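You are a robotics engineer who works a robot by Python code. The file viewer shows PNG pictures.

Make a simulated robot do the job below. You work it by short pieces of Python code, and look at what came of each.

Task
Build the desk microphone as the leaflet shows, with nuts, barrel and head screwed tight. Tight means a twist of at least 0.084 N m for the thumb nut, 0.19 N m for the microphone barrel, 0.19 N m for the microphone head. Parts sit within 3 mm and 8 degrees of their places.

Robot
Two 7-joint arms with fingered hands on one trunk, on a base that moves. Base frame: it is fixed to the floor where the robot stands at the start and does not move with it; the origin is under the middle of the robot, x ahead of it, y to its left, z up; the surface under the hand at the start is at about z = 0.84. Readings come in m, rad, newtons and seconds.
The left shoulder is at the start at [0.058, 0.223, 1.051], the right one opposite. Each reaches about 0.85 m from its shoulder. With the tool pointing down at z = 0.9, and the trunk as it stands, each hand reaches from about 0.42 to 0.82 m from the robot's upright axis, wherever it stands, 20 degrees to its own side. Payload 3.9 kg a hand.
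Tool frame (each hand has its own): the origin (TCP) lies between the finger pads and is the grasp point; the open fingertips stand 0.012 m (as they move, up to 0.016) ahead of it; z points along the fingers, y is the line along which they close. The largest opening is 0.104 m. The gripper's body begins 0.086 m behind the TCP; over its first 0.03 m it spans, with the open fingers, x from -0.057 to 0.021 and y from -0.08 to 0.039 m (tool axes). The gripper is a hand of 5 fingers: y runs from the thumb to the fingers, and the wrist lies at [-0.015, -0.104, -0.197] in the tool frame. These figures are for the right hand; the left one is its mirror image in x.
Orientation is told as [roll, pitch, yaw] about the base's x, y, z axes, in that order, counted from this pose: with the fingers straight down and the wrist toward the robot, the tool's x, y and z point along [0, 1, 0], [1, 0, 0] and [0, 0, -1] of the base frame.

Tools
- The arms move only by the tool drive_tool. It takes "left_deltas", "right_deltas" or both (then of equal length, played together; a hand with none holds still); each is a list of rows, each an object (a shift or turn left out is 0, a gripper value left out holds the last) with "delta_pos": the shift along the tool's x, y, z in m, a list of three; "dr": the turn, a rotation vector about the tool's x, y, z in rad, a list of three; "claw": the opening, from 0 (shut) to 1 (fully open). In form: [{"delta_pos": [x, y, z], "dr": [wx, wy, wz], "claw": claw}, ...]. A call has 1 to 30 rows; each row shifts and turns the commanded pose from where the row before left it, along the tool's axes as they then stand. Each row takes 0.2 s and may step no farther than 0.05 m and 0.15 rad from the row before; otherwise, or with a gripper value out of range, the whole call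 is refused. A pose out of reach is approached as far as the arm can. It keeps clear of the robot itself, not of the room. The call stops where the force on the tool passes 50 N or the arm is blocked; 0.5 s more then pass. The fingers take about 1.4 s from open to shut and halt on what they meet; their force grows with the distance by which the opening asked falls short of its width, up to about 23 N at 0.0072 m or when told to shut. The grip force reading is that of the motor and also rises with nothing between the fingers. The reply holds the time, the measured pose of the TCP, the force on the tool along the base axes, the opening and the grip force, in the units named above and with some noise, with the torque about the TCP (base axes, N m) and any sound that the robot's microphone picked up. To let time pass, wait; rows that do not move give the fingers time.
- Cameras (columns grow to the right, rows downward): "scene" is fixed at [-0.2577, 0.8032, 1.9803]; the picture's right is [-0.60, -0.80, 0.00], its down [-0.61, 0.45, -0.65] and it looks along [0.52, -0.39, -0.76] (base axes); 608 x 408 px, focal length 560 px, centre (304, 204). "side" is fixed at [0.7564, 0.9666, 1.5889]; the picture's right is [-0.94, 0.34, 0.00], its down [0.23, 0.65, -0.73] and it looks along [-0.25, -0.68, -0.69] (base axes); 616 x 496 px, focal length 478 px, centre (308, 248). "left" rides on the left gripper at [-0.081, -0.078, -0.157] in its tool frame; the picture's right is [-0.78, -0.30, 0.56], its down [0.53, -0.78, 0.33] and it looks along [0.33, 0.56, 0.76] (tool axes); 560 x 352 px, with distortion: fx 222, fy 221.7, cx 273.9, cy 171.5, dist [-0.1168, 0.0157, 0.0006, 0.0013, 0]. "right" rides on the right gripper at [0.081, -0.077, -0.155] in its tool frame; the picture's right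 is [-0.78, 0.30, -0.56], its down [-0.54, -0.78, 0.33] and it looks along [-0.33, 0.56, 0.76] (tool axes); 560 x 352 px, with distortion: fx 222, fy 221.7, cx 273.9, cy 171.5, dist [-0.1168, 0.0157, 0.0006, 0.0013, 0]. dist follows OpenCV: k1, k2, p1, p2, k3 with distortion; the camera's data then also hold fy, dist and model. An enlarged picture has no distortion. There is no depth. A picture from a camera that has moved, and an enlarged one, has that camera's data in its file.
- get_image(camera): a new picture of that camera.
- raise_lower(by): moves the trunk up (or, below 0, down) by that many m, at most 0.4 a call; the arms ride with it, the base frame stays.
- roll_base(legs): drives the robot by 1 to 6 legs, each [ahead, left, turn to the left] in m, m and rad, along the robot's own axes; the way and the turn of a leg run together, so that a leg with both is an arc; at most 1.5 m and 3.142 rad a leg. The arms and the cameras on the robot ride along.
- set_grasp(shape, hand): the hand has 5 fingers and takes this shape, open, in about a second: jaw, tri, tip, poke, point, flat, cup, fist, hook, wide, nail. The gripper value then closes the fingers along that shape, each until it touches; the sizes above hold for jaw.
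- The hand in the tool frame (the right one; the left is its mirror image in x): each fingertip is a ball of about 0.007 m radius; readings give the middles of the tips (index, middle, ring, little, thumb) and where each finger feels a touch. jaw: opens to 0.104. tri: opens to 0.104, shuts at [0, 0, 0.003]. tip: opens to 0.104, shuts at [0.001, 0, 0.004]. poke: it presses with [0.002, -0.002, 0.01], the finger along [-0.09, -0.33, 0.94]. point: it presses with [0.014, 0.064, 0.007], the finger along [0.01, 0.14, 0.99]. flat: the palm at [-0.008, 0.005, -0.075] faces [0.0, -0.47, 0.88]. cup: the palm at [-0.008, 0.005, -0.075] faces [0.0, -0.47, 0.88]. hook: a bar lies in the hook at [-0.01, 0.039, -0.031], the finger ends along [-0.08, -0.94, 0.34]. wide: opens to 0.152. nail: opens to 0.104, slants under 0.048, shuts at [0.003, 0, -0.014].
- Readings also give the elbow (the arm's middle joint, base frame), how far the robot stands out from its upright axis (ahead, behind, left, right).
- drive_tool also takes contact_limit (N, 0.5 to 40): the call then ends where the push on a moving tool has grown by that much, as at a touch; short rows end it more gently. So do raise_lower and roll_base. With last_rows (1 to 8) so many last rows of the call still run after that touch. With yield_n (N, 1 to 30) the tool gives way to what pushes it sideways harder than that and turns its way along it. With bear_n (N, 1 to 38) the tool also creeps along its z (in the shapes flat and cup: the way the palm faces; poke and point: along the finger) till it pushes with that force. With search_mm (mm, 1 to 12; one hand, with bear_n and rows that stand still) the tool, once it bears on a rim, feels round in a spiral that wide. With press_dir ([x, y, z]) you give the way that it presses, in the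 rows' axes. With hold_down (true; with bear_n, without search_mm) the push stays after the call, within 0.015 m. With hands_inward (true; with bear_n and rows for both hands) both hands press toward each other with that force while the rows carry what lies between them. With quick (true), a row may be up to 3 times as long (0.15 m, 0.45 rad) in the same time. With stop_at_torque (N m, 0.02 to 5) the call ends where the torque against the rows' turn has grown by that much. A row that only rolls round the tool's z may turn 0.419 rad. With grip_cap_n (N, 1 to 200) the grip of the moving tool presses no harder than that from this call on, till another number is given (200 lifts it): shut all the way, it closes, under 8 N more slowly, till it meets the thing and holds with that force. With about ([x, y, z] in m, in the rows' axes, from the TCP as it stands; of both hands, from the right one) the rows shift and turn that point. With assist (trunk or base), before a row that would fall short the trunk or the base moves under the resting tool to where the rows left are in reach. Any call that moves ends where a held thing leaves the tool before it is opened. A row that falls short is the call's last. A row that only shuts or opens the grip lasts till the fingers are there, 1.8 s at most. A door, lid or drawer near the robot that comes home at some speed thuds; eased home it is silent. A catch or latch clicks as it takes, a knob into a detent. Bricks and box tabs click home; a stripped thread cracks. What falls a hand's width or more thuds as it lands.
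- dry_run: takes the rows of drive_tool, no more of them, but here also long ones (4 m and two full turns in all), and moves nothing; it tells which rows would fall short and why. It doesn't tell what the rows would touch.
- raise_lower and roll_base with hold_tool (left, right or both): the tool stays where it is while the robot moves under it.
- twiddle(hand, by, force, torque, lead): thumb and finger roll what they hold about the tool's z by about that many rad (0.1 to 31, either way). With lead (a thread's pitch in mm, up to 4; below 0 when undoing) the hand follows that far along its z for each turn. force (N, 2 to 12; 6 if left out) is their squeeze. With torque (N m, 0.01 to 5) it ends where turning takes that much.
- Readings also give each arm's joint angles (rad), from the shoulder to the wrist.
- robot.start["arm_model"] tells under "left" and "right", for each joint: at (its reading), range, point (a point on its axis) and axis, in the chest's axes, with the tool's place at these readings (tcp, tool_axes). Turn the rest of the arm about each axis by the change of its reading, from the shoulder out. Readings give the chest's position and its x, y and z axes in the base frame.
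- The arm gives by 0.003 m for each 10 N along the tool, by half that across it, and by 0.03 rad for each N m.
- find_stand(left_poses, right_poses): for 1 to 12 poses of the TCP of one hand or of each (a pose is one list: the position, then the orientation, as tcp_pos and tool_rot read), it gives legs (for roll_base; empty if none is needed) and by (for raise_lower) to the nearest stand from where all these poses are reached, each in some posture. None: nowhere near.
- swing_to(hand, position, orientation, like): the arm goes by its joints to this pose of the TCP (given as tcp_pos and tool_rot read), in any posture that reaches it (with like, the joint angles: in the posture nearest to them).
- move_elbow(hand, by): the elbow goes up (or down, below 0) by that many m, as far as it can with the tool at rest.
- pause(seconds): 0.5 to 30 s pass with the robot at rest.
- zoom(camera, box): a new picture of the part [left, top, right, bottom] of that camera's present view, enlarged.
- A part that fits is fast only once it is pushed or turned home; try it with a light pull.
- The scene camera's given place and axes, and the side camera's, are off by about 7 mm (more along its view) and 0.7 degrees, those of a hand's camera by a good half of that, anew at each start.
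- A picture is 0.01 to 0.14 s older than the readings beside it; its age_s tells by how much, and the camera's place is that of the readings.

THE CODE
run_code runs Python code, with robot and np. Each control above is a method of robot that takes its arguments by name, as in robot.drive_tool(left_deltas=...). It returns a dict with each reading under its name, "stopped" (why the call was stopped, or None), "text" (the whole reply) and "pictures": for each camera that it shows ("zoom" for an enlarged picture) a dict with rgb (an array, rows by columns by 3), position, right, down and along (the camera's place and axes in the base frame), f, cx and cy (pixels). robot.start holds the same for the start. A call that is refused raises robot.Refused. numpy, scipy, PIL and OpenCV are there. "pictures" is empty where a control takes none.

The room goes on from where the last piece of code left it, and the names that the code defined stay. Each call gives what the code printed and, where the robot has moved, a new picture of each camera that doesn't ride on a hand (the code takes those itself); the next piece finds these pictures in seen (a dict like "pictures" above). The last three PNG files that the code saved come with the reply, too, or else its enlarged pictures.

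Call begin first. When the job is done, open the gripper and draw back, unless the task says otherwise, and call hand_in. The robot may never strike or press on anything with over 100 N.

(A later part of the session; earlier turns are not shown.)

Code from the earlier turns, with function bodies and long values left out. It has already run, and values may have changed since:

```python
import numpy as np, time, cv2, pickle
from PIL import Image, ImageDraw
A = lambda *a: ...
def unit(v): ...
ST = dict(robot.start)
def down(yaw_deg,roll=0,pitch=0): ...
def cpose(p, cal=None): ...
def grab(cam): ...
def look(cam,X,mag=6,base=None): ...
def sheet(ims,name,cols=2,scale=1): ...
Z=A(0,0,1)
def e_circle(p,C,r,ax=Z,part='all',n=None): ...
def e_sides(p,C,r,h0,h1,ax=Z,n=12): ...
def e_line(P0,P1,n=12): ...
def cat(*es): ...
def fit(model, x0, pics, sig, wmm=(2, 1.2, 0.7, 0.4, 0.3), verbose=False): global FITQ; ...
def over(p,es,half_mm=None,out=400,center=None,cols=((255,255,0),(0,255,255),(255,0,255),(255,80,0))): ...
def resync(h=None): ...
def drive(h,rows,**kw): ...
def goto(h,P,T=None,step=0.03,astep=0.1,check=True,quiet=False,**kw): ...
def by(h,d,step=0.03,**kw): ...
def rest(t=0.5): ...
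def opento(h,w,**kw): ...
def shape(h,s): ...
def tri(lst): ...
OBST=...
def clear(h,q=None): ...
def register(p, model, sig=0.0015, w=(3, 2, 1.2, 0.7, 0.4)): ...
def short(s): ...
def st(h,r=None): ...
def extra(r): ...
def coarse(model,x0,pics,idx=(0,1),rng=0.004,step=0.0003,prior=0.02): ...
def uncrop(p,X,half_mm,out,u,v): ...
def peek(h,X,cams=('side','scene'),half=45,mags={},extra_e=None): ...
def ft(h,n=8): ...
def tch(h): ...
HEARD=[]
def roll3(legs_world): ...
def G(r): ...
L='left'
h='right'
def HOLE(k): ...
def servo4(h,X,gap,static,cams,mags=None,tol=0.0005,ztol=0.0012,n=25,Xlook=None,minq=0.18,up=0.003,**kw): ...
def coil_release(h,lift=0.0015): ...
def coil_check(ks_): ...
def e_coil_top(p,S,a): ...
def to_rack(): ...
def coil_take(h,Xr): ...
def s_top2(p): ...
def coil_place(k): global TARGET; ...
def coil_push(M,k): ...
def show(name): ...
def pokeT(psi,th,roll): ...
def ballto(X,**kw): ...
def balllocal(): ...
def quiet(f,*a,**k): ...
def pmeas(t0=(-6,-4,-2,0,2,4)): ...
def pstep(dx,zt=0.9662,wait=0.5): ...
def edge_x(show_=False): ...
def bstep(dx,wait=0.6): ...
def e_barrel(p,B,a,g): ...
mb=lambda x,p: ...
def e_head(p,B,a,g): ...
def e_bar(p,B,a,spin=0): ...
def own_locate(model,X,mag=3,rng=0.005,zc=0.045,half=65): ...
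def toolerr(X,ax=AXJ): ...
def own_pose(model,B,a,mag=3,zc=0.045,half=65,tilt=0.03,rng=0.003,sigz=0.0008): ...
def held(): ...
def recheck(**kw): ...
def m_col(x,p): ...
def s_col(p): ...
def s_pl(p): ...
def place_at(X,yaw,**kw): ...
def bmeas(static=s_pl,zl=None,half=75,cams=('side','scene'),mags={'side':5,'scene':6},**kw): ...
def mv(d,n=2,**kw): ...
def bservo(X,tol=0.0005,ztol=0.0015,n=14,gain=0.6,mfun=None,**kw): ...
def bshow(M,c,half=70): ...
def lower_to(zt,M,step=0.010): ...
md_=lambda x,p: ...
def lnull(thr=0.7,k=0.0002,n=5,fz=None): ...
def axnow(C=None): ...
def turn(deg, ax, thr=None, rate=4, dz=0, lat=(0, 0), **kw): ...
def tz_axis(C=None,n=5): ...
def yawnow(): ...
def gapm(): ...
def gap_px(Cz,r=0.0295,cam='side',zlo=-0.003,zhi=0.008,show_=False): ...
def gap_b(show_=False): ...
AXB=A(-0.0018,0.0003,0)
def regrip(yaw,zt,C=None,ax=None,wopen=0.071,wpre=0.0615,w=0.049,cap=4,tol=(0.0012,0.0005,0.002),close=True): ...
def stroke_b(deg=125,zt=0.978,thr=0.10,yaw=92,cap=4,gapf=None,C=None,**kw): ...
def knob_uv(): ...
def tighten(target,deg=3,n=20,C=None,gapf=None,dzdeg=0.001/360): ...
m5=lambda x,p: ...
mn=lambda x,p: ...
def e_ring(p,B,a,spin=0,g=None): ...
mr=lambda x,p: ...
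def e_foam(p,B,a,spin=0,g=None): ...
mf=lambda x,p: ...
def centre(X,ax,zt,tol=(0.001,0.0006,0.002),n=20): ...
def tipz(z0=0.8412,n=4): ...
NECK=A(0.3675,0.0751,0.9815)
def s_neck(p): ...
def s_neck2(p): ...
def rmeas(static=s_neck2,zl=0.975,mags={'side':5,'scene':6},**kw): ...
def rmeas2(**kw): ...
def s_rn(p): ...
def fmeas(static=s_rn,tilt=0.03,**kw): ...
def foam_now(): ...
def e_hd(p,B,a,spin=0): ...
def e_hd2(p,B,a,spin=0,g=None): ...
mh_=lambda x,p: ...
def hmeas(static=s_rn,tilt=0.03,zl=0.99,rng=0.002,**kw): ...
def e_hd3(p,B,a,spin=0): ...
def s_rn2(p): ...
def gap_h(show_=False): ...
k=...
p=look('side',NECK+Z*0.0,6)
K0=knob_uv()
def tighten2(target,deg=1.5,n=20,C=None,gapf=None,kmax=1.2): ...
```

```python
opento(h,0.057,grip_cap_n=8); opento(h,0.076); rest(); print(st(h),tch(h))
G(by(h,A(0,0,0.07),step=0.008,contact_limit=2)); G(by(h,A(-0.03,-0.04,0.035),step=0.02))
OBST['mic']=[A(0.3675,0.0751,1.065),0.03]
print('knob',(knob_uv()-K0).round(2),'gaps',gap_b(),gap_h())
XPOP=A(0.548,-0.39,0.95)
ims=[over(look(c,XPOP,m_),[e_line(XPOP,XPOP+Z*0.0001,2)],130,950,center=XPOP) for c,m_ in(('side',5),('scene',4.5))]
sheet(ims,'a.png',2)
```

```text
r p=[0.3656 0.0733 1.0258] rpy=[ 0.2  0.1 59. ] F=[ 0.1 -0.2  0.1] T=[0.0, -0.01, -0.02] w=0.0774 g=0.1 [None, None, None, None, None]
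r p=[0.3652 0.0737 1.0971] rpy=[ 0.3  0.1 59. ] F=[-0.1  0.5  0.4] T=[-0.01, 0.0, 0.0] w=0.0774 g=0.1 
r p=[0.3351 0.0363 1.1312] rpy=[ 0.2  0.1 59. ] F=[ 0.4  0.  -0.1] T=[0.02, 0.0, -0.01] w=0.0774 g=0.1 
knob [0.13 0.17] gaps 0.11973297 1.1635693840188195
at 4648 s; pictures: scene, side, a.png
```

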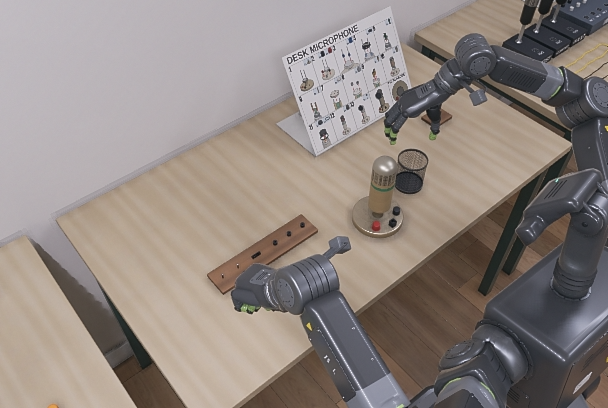

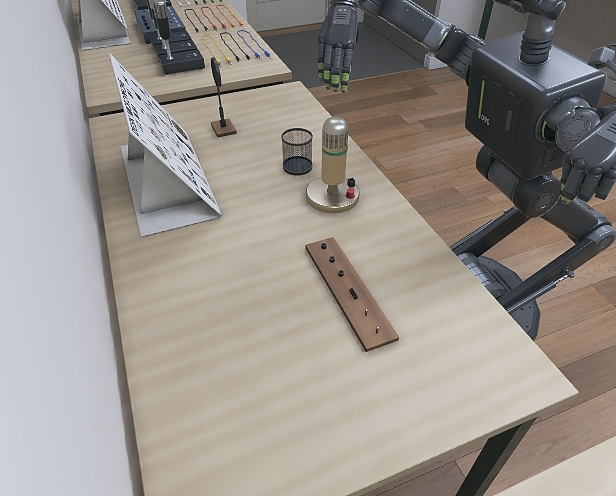

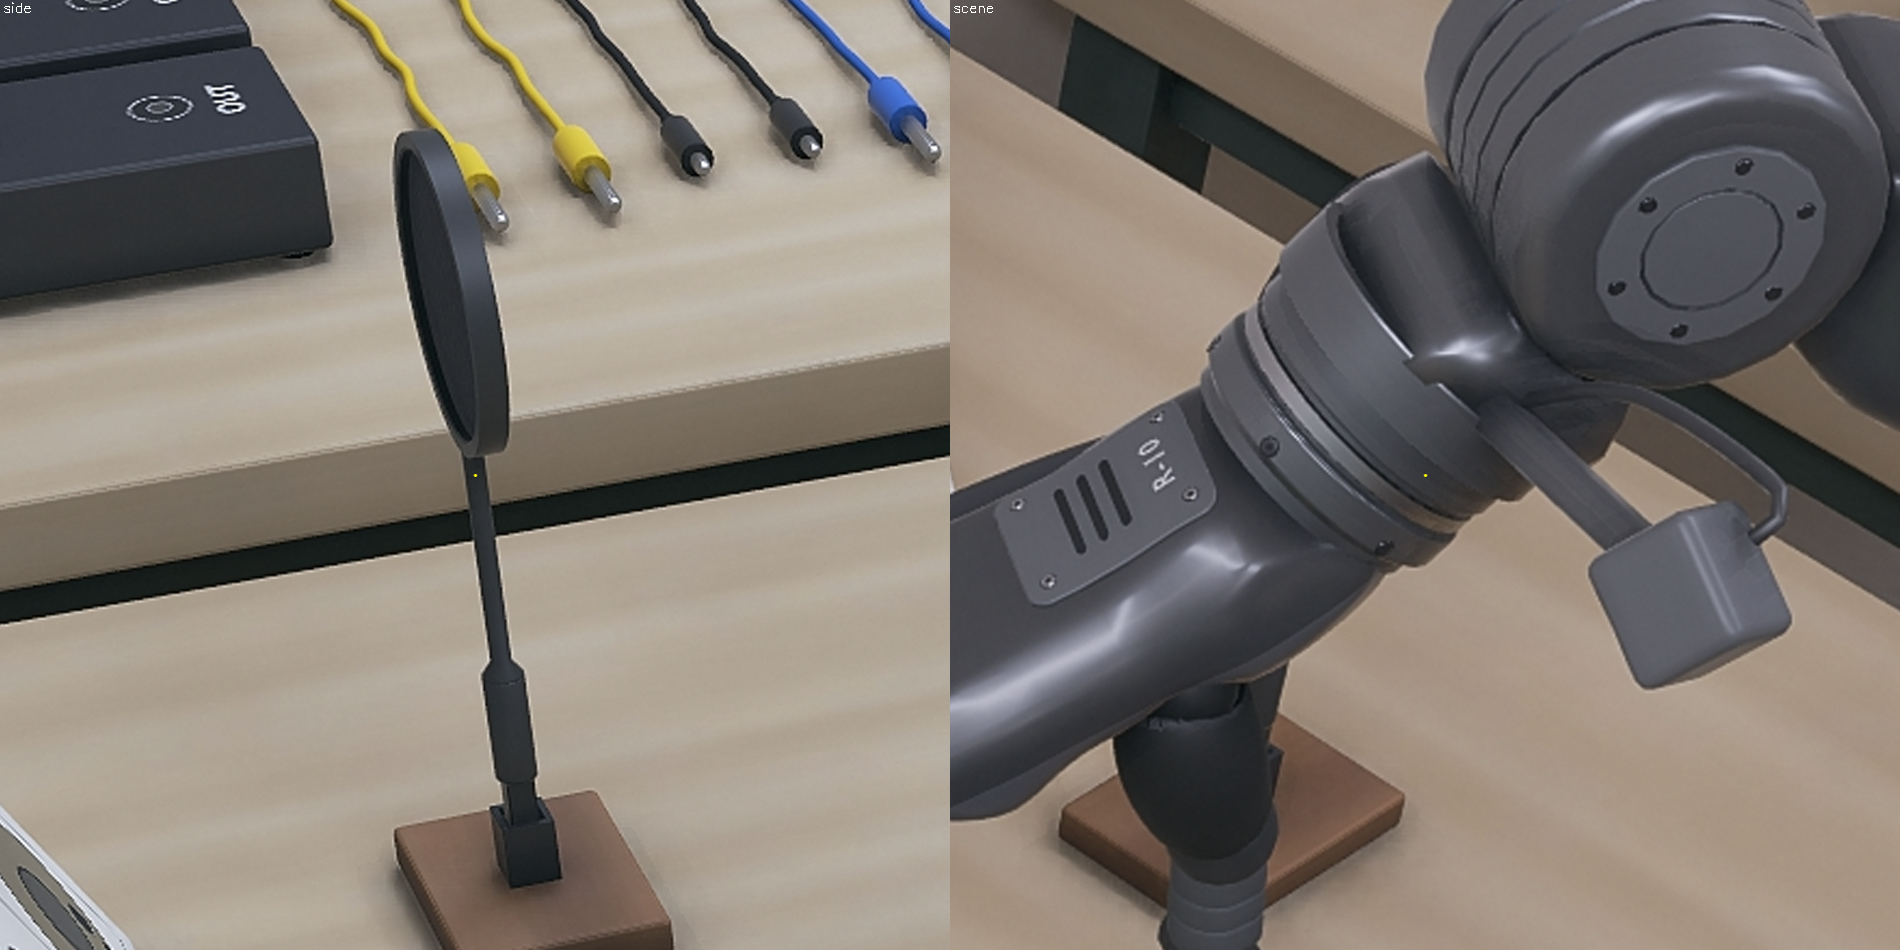

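```python
G(goto(h,A(0.27,-0.06,1.13),down(30))); G(goto(h,A(0.24,-0.40,1.08),down(0))); print(ST['right_joint angles'],clear(h))
shape(h,'tri'); resync(h); opento(h,0.04)
PP={c:look(c,XPOP,m_) for c,m_ in(('side',5),('scene',4))}
ims=[over(p,[e_line(XPOP,XPOP+Z*0.0001,2)],125,950,center=XPOP) for p in PP.values()]
sheet(ims,'a.png',2); Image.fromarray(grab('right')['rgb']).save('b.png')
```

```text
r p=[ 0.269  -0.0608  1.1291] rpy=[-0.1  0.1 30. ] F=[0.5 1.2 0. ] T=[-0.03, -0.04, 0.02] w=0.0774 g=0.0 
r p=[ 0.2391 -0.4003  1.0752] rpy=[ 0.2 -0.1 -0.2] F=[ 0.6 -0.1  0.5] T=[0.02, -0.03, -0.01] w=0.0774 g=0.0 
[2.45, 1.522, -1.578, 1.731, 1.585, -1.632, 0.213] table 371mm
at 4658 s; pictures: scene, side, a.png, b.png
```

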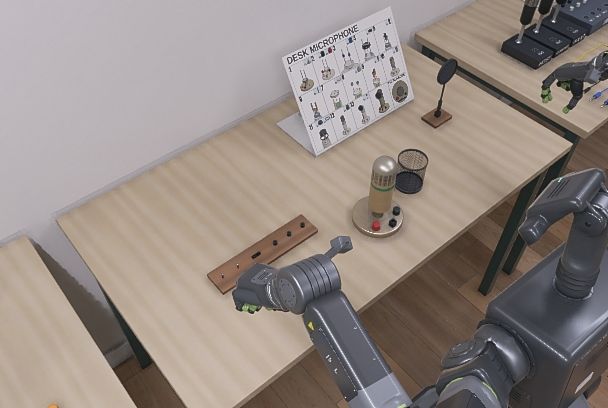

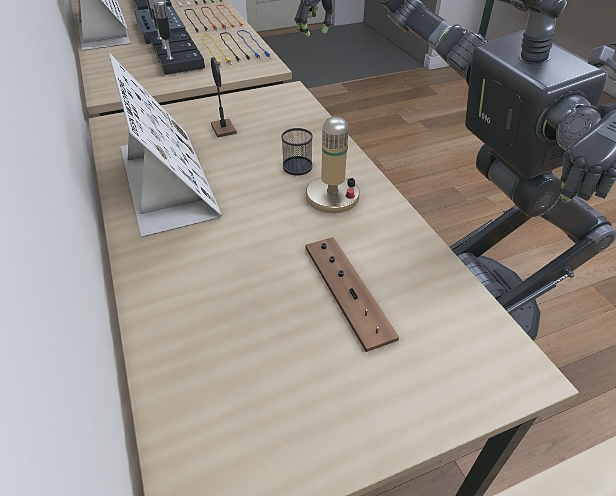

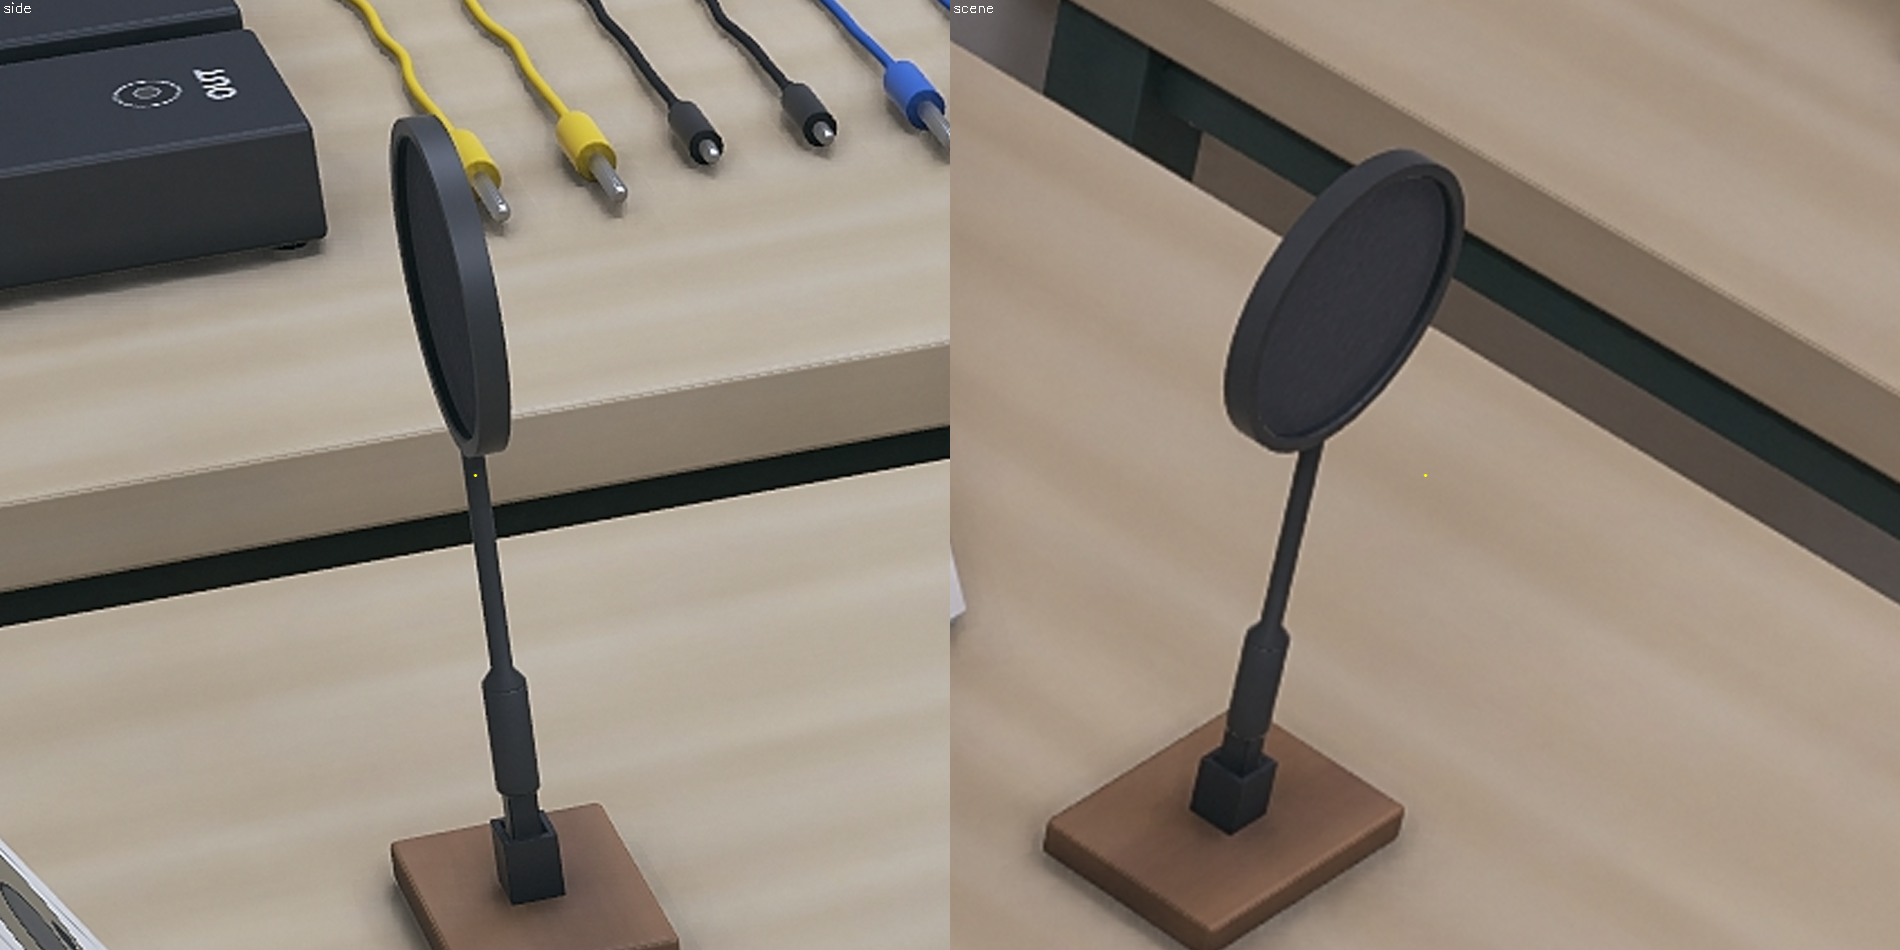

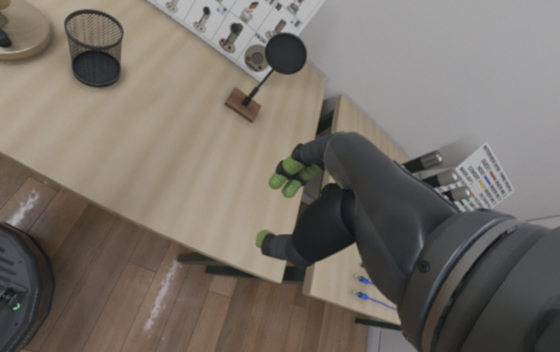

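```python
show('tri'); show('uncrop'); show('e_box'); show('box_edges')
def T2(a,b):
    l=[(PP['side'],*uncrop(PP['side'],XPOP,125,950,*a)),(PP['scene'],*uncrop(PP['scene'],XPOP,125,950,*b))]
    return tri(l)
for n_,a,b in (('disc',(451,286),(395,301)),('sl top',(504,683),(319,636)),('sl bot',(519,790),(299,733)),('sock',(523,825),(288,765))):
    print(n_,T2(a,b))
```

```text
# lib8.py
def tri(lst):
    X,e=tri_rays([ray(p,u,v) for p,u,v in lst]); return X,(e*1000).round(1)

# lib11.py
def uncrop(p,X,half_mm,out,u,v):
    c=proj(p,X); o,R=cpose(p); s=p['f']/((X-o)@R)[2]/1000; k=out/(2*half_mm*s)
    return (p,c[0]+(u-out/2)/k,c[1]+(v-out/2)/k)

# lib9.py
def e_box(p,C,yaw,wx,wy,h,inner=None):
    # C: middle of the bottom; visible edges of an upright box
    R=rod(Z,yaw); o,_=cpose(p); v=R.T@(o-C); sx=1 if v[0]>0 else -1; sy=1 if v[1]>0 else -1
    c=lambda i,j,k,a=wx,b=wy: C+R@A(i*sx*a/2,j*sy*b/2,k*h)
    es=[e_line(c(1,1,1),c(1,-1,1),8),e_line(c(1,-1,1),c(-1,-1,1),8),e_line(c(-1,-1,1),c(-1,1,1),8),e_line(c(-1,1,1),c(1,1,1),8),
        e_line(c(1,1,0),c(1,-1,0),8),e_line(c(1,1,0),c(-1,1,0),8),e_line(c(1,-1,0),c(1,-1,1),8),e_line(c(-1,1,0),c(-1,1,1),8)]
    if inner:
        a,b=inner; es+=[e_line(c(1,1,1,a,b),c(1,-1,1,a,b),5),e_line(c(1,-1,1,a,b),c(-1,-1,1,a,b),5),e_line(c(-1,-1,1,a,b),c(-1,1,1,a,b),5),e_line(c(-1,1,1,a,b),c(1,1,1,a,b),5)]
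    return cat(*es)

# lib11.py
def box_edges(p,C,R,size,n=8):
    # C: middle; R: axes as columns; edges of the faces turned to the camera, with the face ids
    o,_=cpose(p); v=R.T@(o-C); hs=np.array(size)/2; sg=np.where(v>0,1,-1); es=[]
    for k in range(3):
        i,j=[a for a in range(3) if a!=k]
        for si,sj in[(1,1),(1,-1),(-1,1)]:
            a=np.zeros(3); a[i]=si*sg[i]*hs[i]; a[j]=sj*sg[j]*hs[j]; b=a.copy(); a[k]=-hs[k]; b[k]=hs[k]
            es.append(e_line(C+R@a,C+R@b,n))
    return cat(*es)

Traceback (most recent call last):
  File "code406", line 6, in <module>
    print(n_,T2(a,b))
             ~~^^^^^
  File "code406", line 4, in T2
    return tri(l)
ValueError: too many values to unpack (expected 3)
at 4658 s; pictures: none, as the robot has not moved
```

```python
def T2(a,b): return tri([uncrop(PP['side'],XPOP,125,950,*a),uncrop(PP['scene'],XPOP,125,950,*b)])
K={}
for n_,a,b in (('disc',(451,286),(395,301)),('sl top',(504,683),(319,636)),('sl bot',(519,790),(299,733)),('sock',(523,825),(288,765))):
    K[n_],e=T2(a,b); print(n_,K[n_].round(4),e)
PP['right']=look('right',(K['disc']+K['sock'])/2+A(0,0,0.01),2.5)
def popR(a,yaw):
    a=unit(a); n=A(np.cos(yaw),np.sin(yaw),0); n=unit(n-a*(n@a)); return np.c_[n,np.cross(a,n),a]
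def e_disc2(p,C,n,r,t,ri=None):
    o,_=cpose(p); n=n if (o-C)@n>0 else -n
    es=[e_circle(p,C+n*t/2,r,n,'all',64),e_circle(p,C-n*t/2,r,n,'near',64)]
    if ri: es.append(e_circle(p,C+n*t/2,ri,n,'all',40))
    return cat(*es)
def e_popg(p,S,a,yaw,g):
    # S: bottom of the sleeve
    hs,rs,rr,hd,rd,td=g; R=popR(a,yaw); a=R[:,2]
    return cat(e_sides(p,S,rs,0.002,hs-0.002,a,10),e_circle(p,S,rs,a,'near',16),e_sides(p,S,rr,hs+0.008,hd-rd-0.012,a,14),e_disc2(p,S+a*hd,R[:,0],rd,td))
mp_=lambda x,p:e_popg(p,x[:3],A(x[3],x[4],1),x[5],x[6:])
a0=(K['disc']-K['sl bot']); best=None; pics=list(PP.values())
for yw in (-0.15,-0.05,0.05,0.15):
  for rd in (0.038,0.041):
    x0=A(*K['sl bot'],a0[0]/a0[2],a0[1]/a0[2],yw,(K['sl top']-K['sl bot'])[2],0.0058,0.003,a0[2],rd,0.008)
    x=fit(mp_,x0,pics,[0.002,0.002,0.002,0.02,0.02,0.1,0.0005,0.001,0.0007,0.003,0.002,0.001],(3,2,1.2,0.7,0.5))
    print(x.round(4),FITQ)
    if best is None or sum(FITQ)>best[0]: best=(sum(FITQ),x)
XPF=best[1]; sheet([over(p,[mp_(XPF,p)],115,660,center=XPF[:3]+Z*0.07) for p in pics],'a.png',3)
```

```text
disc [ 0.5544 -0.347   1.0197] [0.2 0.2]
sl top [ 0.5544 -0.3474  0.913 ] [0.3 0.3]
sl bot [ 0.5538 -0.3477  0.8813] [0.4 0.4]
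sock [ 0.554  -0.3463  0.8714] [0.8 0.8]
[ 0.5543 -0.3461  0.8812  0.0021 -0.0089 -0.1492  0.0317  0.0057  0.0028  0.1385  0.0378  0.0077] [0.43, 0.41, 0.65]
[ 0.5541 -0.3463  0.8832  0.0079 -0.0004 -0.1493  0.0317  0.0056  0.0028  0.1362  0.0392  0.0063] [0.47, 0.46, 0.71]
[ 0.5543 -0.3462  0.8836  0.0023 -0.0053  0.0363  0.0317  0.0057  0.0028  0.1356  0.0397  0.008 ] [0.89, 0.93, 0.47]
[ 0.5543 -0.3462  0.8836  0.0023 -0.0057  0.0366  0.0317  0.0057  0.0028  0.1356  0.0397  0.008 ] [0.89, 0.92, 0.46]
[ 0.5543 -0.3462  0.8836  0.0022 -0.0051  0.0361  0.0317  0.0057  0.0028  0.1356  0.0396  0.008 ] [0.89, 0.93, 0.49]
[ 0.5543 -0.3462  0.8836  0.0023 -0.0059  0.0367  0.0317  0.0057  0.0028  0.1356  0.0397  0.008 ] [0.89, 0.92, 0.46]
[ 0.5543 -0.3462  0.8836  0.0023 -0.0058  0.0365  0.0317  0.0057  0.0028  0.1357  0.0397  0.008 ] [0.89, 0.92, 0.47]
[ 0.5543 -0.3462  0.8836  0.0023 -0.0058  0.0368  0.0317  0.0057  0.0028  0.1356  0.0397  0.008 ] [0.89, 0.93, 0.46]
at 4658 s; pictures: a.png
```

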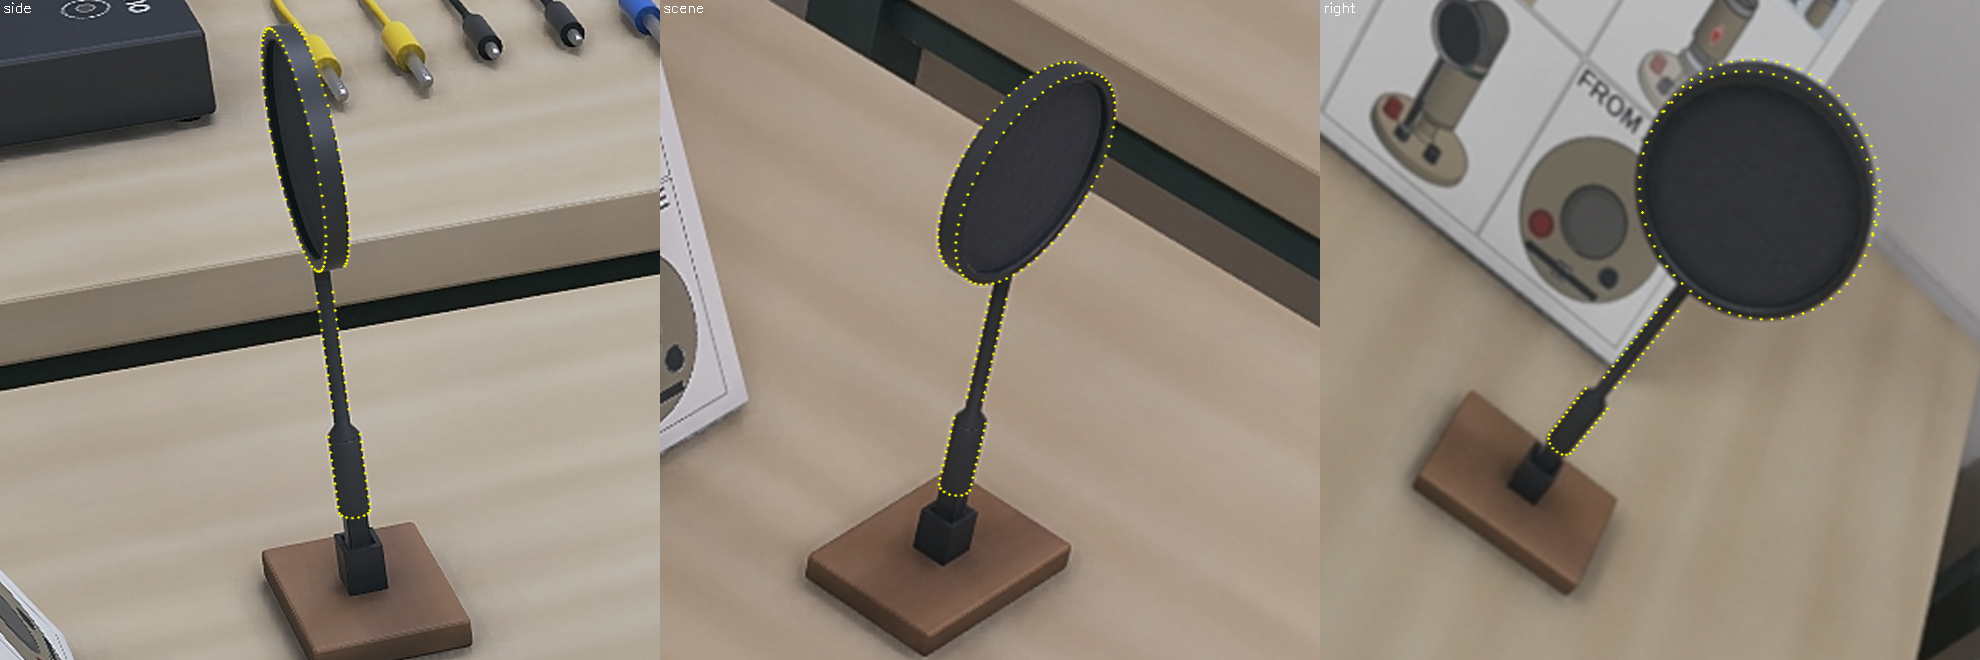

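```python
GP=XPF[6:].copy(); SP=XPF[:3].copy(); AP=unit(A(XPF[3],XPF[4],1)); YP=XPF[5]; DC=SP+AP*GP[3]; print(DC.round(4))
OBST['pop']=[A(0.554,-0.346,1.06),0.02]
G(goto(h,A(0.35,-0.13,1.13),down(10))); print(ST['right_joint angles'])
r=roll3([(-0.12,-0.12,0.0)]); resync(); print(st(h),st(L))
TG=down(np.degrees(YP))
G(goto(h,A(DC[0],DC[1],1.125),TG,step=0.02)); G(goto(h,A(DC[0],DC[1],1.085),TG,step=0.01)); rest(); print(ST['right_joint angles'],clear(h))
def own_pop(S,a,yaw,mag=1.7,rng=0.004,sig=(0.002,0.002,0.001,0.01,0.01,0.02),half=115):
    p=look(h,S+a*0.085,mag); m=lambda x,q:(lambda a2:e_popg(q,S+a*GP[3]+x[:3]-a2*GP[3],a2,yaw+x[5],GP))(unit(a+A(x[3],x[4],0)))
    x=coarse(m,np.zeros(6),[p],(0,1),rng); x=fit(m,x,[p],list(sig),(2,1.2,0.7,0.4,0.3)); a2=unit(a+A(x[3],x[4],0))
    return S+a*GP[3]+x[:3]-a2*GP[3],a2,yaw+x[5],over(p,[m(x,p)],half,660,center=S+a*0.1)
S,a,yw,im=own_pop(SP,AP,YP); print(S.round(4),(S+a*GP[3]).round(4),round(yw,3),FITQ)
sheet([im]+peek(h,DC+Z*0.03,('side','scene'),half=70,mags={'side':5,'scene':5}),'a.png',3)
```

```text
[ 0.5546 -0.3469  1.0192]
r p=[ 0.3505 -0.1311  1.1326] rpy=[-0.1  0.3  9.9] F=[-0.3  0.1  0.5] T=[0.02, -0.03, -0.02] w=0.0407 g=0.2 
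[2.414, 0.841, -1.632, 1.625, 1.674, -1.473, 0.639]
base [-0.1179, -0.1178, 0.006] None 
r p=[ 0.4088 -0.3396  1.1331] rpy=[ 0.  -0.1 10.3] F=[0.  0.3 0. ] T=[-0.02, 0.0, -0.02] w=0.0407 g=0.1 l p=[0.2256 0.3383 1.1297] rpy=[ 0.  -0.1 11.7] F=[-0.  -0.1  0.2] T=[-0.02, 0.02, 0.0] w=0.0001 g=0.1
r p=[ 0.5548 -0.3488  1.1236] rpy=[0.4 0.2 2.1] F=[-0.9 -0.1 -0.6] T=[0.01, -0.02, -0.03] w=0.0407 g=0.0 
r p=[ 0.5547 -0.3476  1.0848] rpy=[-0.2 -0.2  2.1] F=[ 0.   0.1 -0.8] T=[0.04, 0.02, 0.02] w=0.0407 g=0.0 
[2.218, 0.564, -1.707, 1.093, 1.566, -1.3, 0.511] pop 178mm
[ 0.5551 -0.3473  0.8833] [ 0.5551 -0.3473  1.0189] 0.04 [0.82]
at 4670 s; pictures: scene, side, a.png
```

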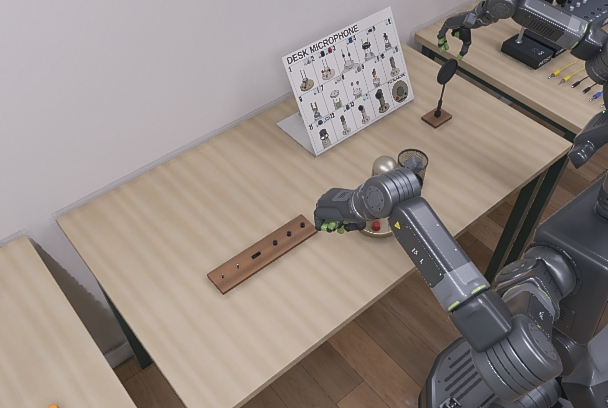

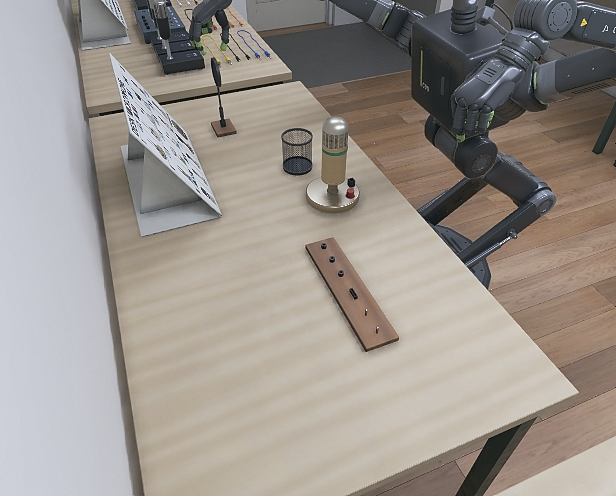

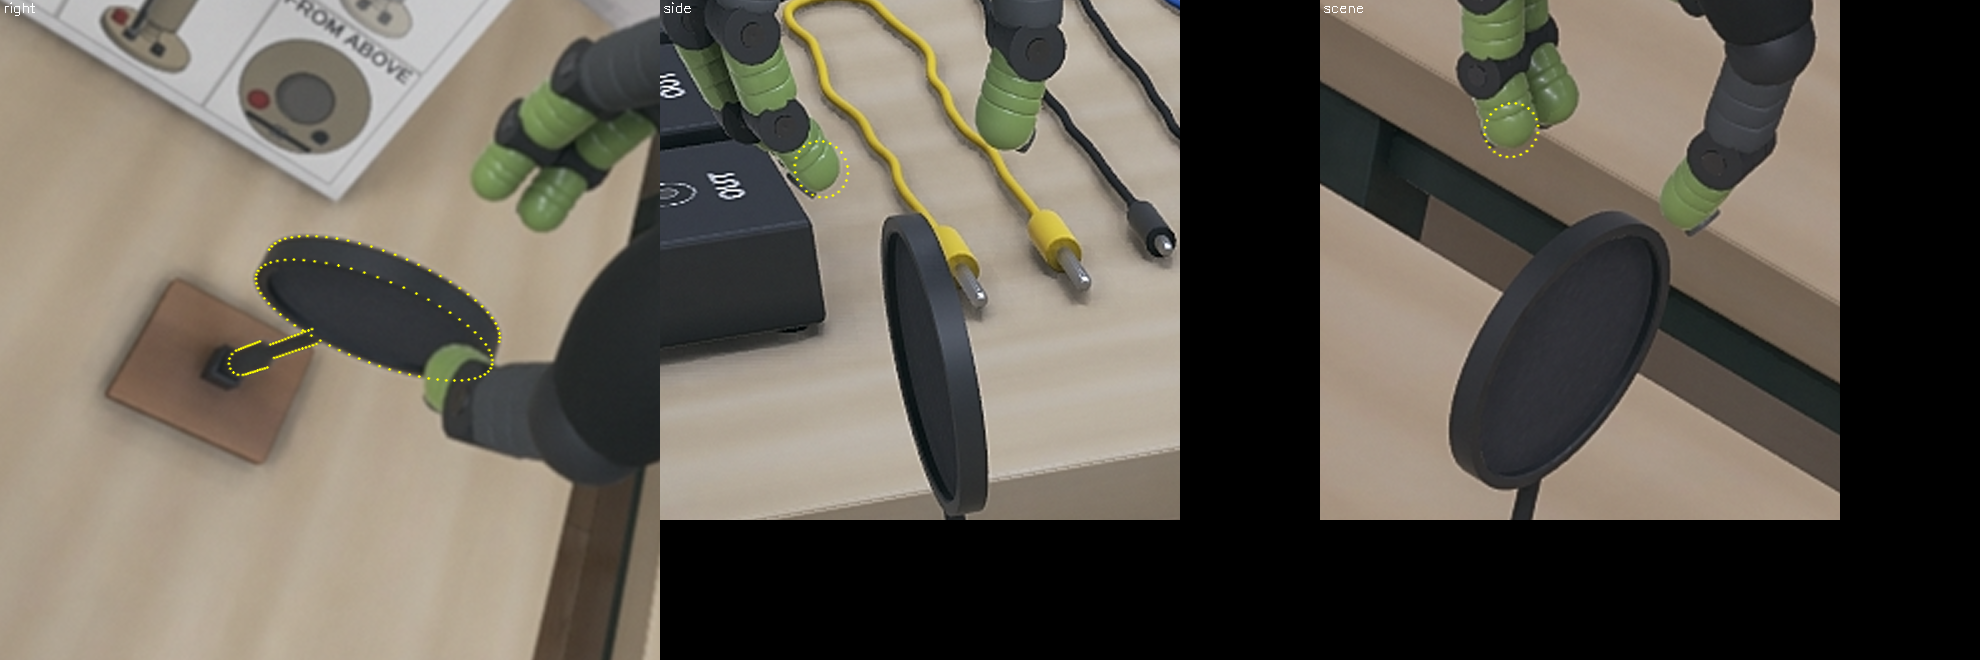

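```python
DC0=(S+a*GP[3]+DC)/2; AXP=A(0.0003,-0.0003,0)
opento(h,0.026)
G(goto(h,A(DC0[0],DC0[1],1.0495)-TG@AXP,TG,step=0.005,contact_limit=1.5)); rest()
print(centre(DC0,AXP,1.0495,tol=(0.0008,0.0005,0.0012)))
opento(h,0.014); rest(); print(st(h),tch(h)); print(ST['right_fingertips'])
S,a,yw,im=own_pop(SP,AP,YP); print(S.round(4),(S+a*GP[3]).round(4),round(yw,3),FITQ,toolerr(S+a*GP[3],AXP).round(4))
sheet([im]+peek(h,DC+Z*0.025,('side','scene'),half=40,mags={'side':6,'scene':6}),'a.png',3)
```

```text
r p=[ 0.5529 -0.3467  1.0501] rpy=[-0.1 -0.2  2.2] F=[-0.1  0.1  0. ] T=[0.0, 0.02, 0.04] w=0.0268 g=0.1 
(4, array([-0.2, -0.2,  0.8]))
r p=[ 0.5553 -0.3471  1.0502] rpy=[-0.1 -0.2  2.1] F=[-0.3 -0.3 -0.5] T=[0.01, -0.02, 0.0] w=0.0137 g=0.0 [None, None, None, None, None]
[[0.009, 0.0139, 0.0037], [-0.0085, 0.014, 0.0043], [-0.0251, -0.0075, -0.0548], [-0.037, -0.0075, -0.0613], [0.0003, -0.0154, 0.003]]
[ 0.5551 -0.346   0.8828] [ 0.5551 -0.3459  1.0184] 0.039 [0.71] [ 0.0009  0.0001 -0.    ]
at 4681 s; pictures: scene, side, a.png
```

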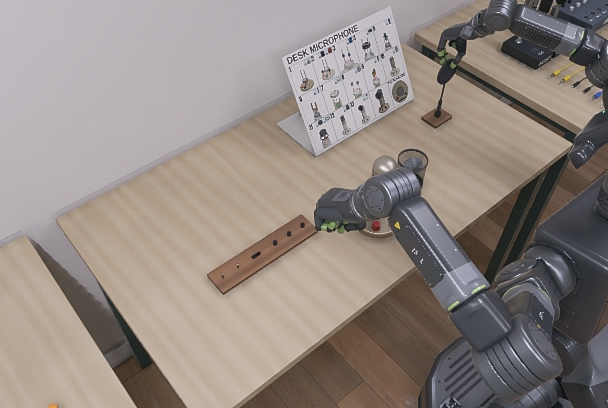

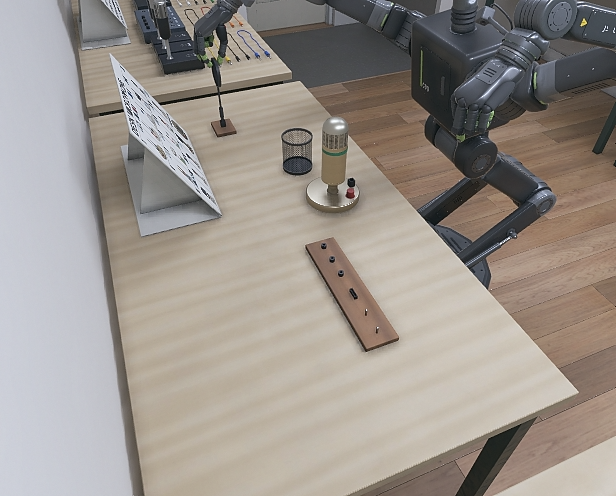

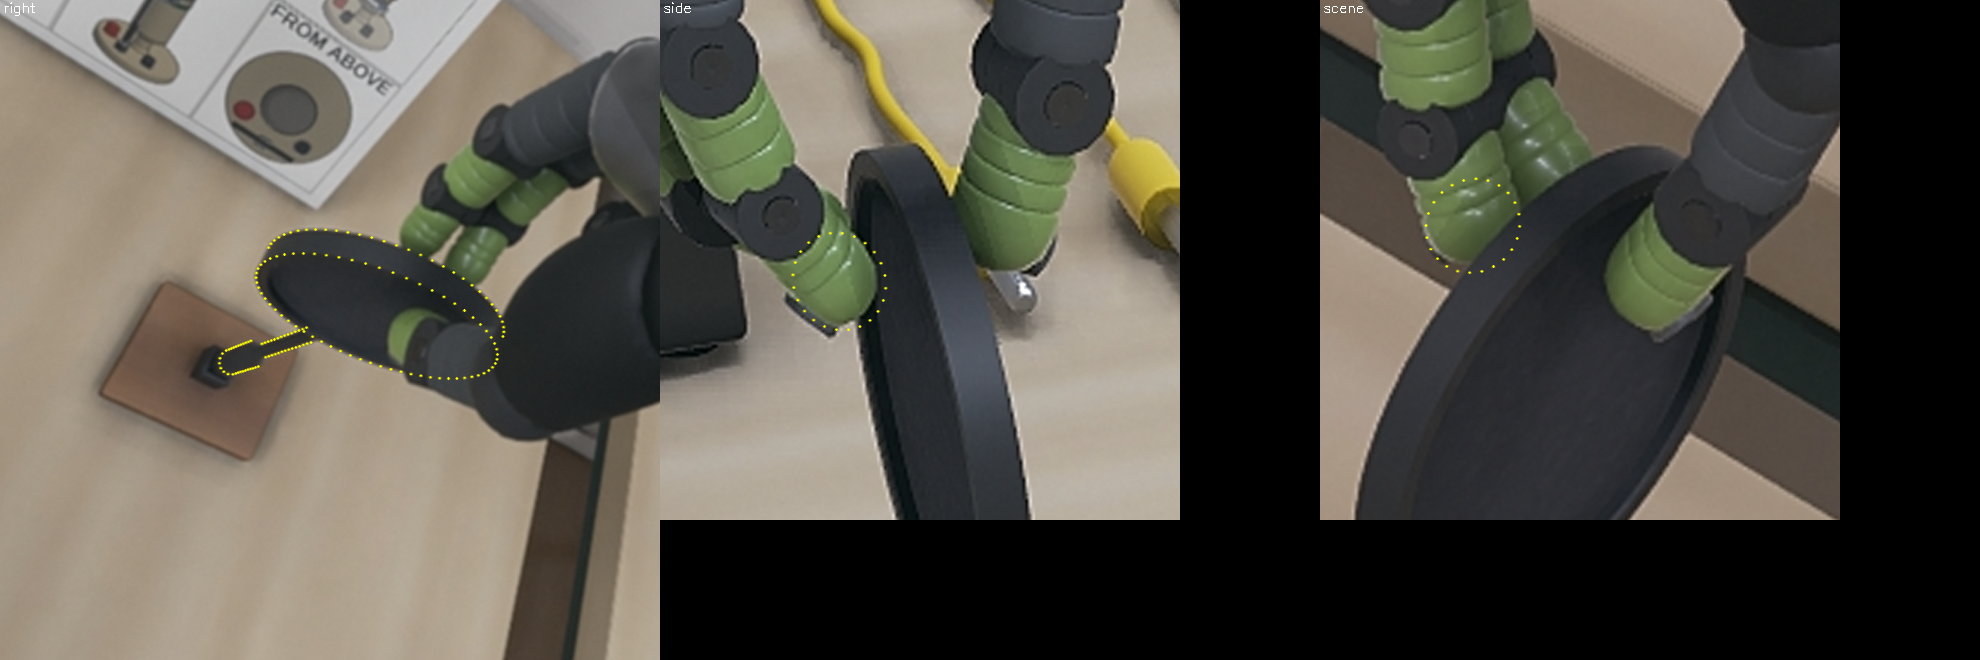

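```python
def block_img(): return look('scene',SP-Z*0.03,6)
b0=block_img()
r=drive(h,[{'claw':0.0}],grip_cap_n=3); rest(1.0); print(st(h),tch(h)); print(ST['right_fingertips'])
def fix_pop(S,a,yaw,X=None,mags=(5,4),rng=0.003,sig=(0.002,0.002,0.001,0.015,0.015,0.04),reg=None,half=115,pivot=None):
    X=S+a*0.07 if X is None else X; pv=GP[3] if pivot is None else pivot
    pics=[look(c,X,m_) for c,m_ in zip(('side','scene'),mags)]
    if reg: pics=[register(p,reg,0.0012) for p in pics]
    m=lambda x,q:(lambda a2:e_popg(q,S+a*pv+x[:3]-a2*pv,a2,yaw+x[5],GP))(unit(a+A(x[3],x[4],0)))
    x=coarse(m,np.zeros(6),pics,(0,1),rng); x=fit(m,x,pics,list(sig),(3,2,1.2,0.7,0.4,0.3)); a2=unit(a+A(x[3],x[4],0))
    return S+a*pv+x[:3]-a2*pv,a2,yaw+x[5],[over(p,[m(x,p)],half,660,center=X) for p in pics]
S,a,yw,ims=fix_pop(SP,AP,YP); print((S-SP).round(4),np.degrees(a[:2]).round(2),round(yw,3),FITQ)
b1=block_img(); print(np.abs(cv2.GaussianBlur(b0['rgb'],(5,5),0).astype(int)-cv2.GaussianBlur(b1['rgb'],(5,5),0))[170:280,240:370].max())
sheet(ims+peek(h,DC+Z*0.025,('side',),half=40,mags={'side':6,'scene':6}),'a.png',3)
```

```text
r p=[ 0.5553 -0.3471  1.0502] rpy=[-0.1 -0.2  2.1] F=[ 0.3 -0.   0.1] T=[0.01, -0.07, -0.02] w=0.0003 g=3.2 [[9.8, -0.2, 1.0], [-9.6, 0.2, 4.0], None, None, [0.9, -5.1, -2.2]]
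[[0.0086, 0.0044, 0.0034], [-0.008, 0.0063, 0.0034], [-0.0251, -0.0061, -0.061], [-0.0363, -0.0071, -0.0658], [0.0, -0.009, 0.0027]]
[-0.0001 -0.0005 -0.    ] [-0.03 -0.09] 0.118 [0.7, 0.79]
3
at 4683 s; pictures: scene, side, a.png
```

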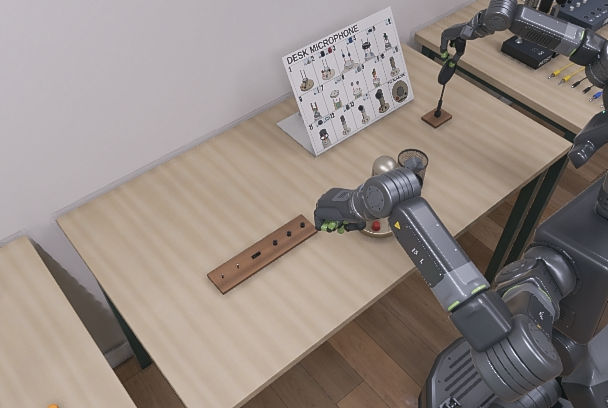

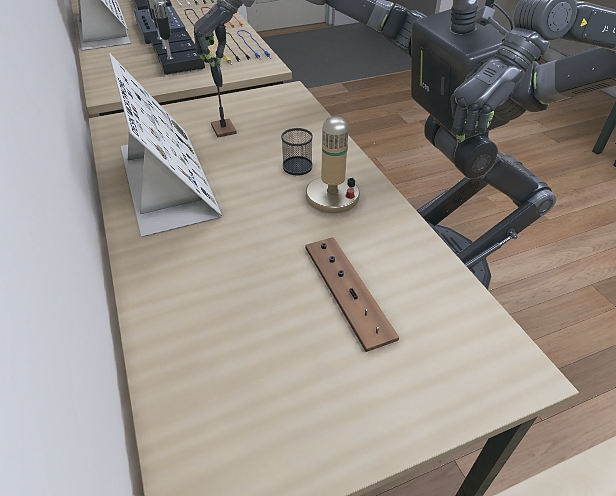

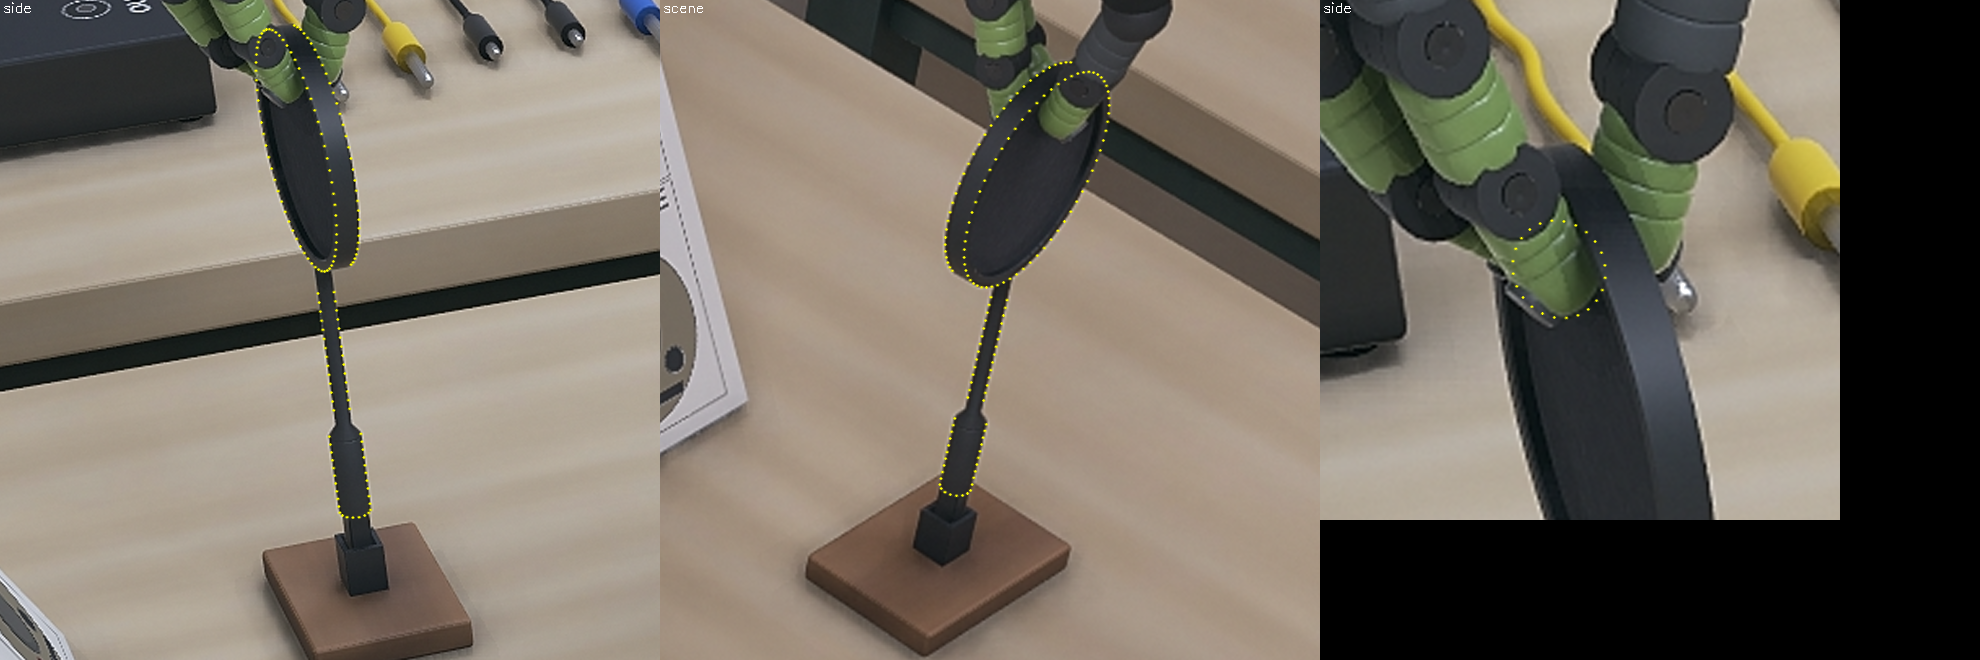

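```python
r=drive(h,[{'claw':0.0}],grip_cap_n=4); rest(); F0=ft(h,4)[0]; print(F0.round(2))
mv(A(0,0,0.008),n=8,contact_limit=3); rest(); print(ft(h,4)[0].round(2),tch(h))
S1,a1,yw1,ims=fix_pop(S+Z*0.008,a,yw); print((S1-SP).round(4),np.degrees(a1[:2]).round(2),round(yw1,3),FITQ)
b1=block_img(); print('block diff',np.abs(cv2.GaussianBlur(b0['rgb'],(5,5),0).astype(int)-cv2.GaussianBlur(b1['rgb'],(5,5),0))[215:280,240:370].max())
sheet(ims,'a.png',2)
```

```text
[ 0.2  -0.33  0.35]
[ 0.03  0.07 -0.31] [[9.4, 0.1, 0.7], [-8.8, -0.2, 3.7], None, None, [0.7, -5.7, -1.8]]
[-0.0001 -0.0005  0.0071] [-0.05  0.07] 0.105 [0.72, 0.81]
block diff 2
at 4689 s; pictures: scene, side, a.png
```

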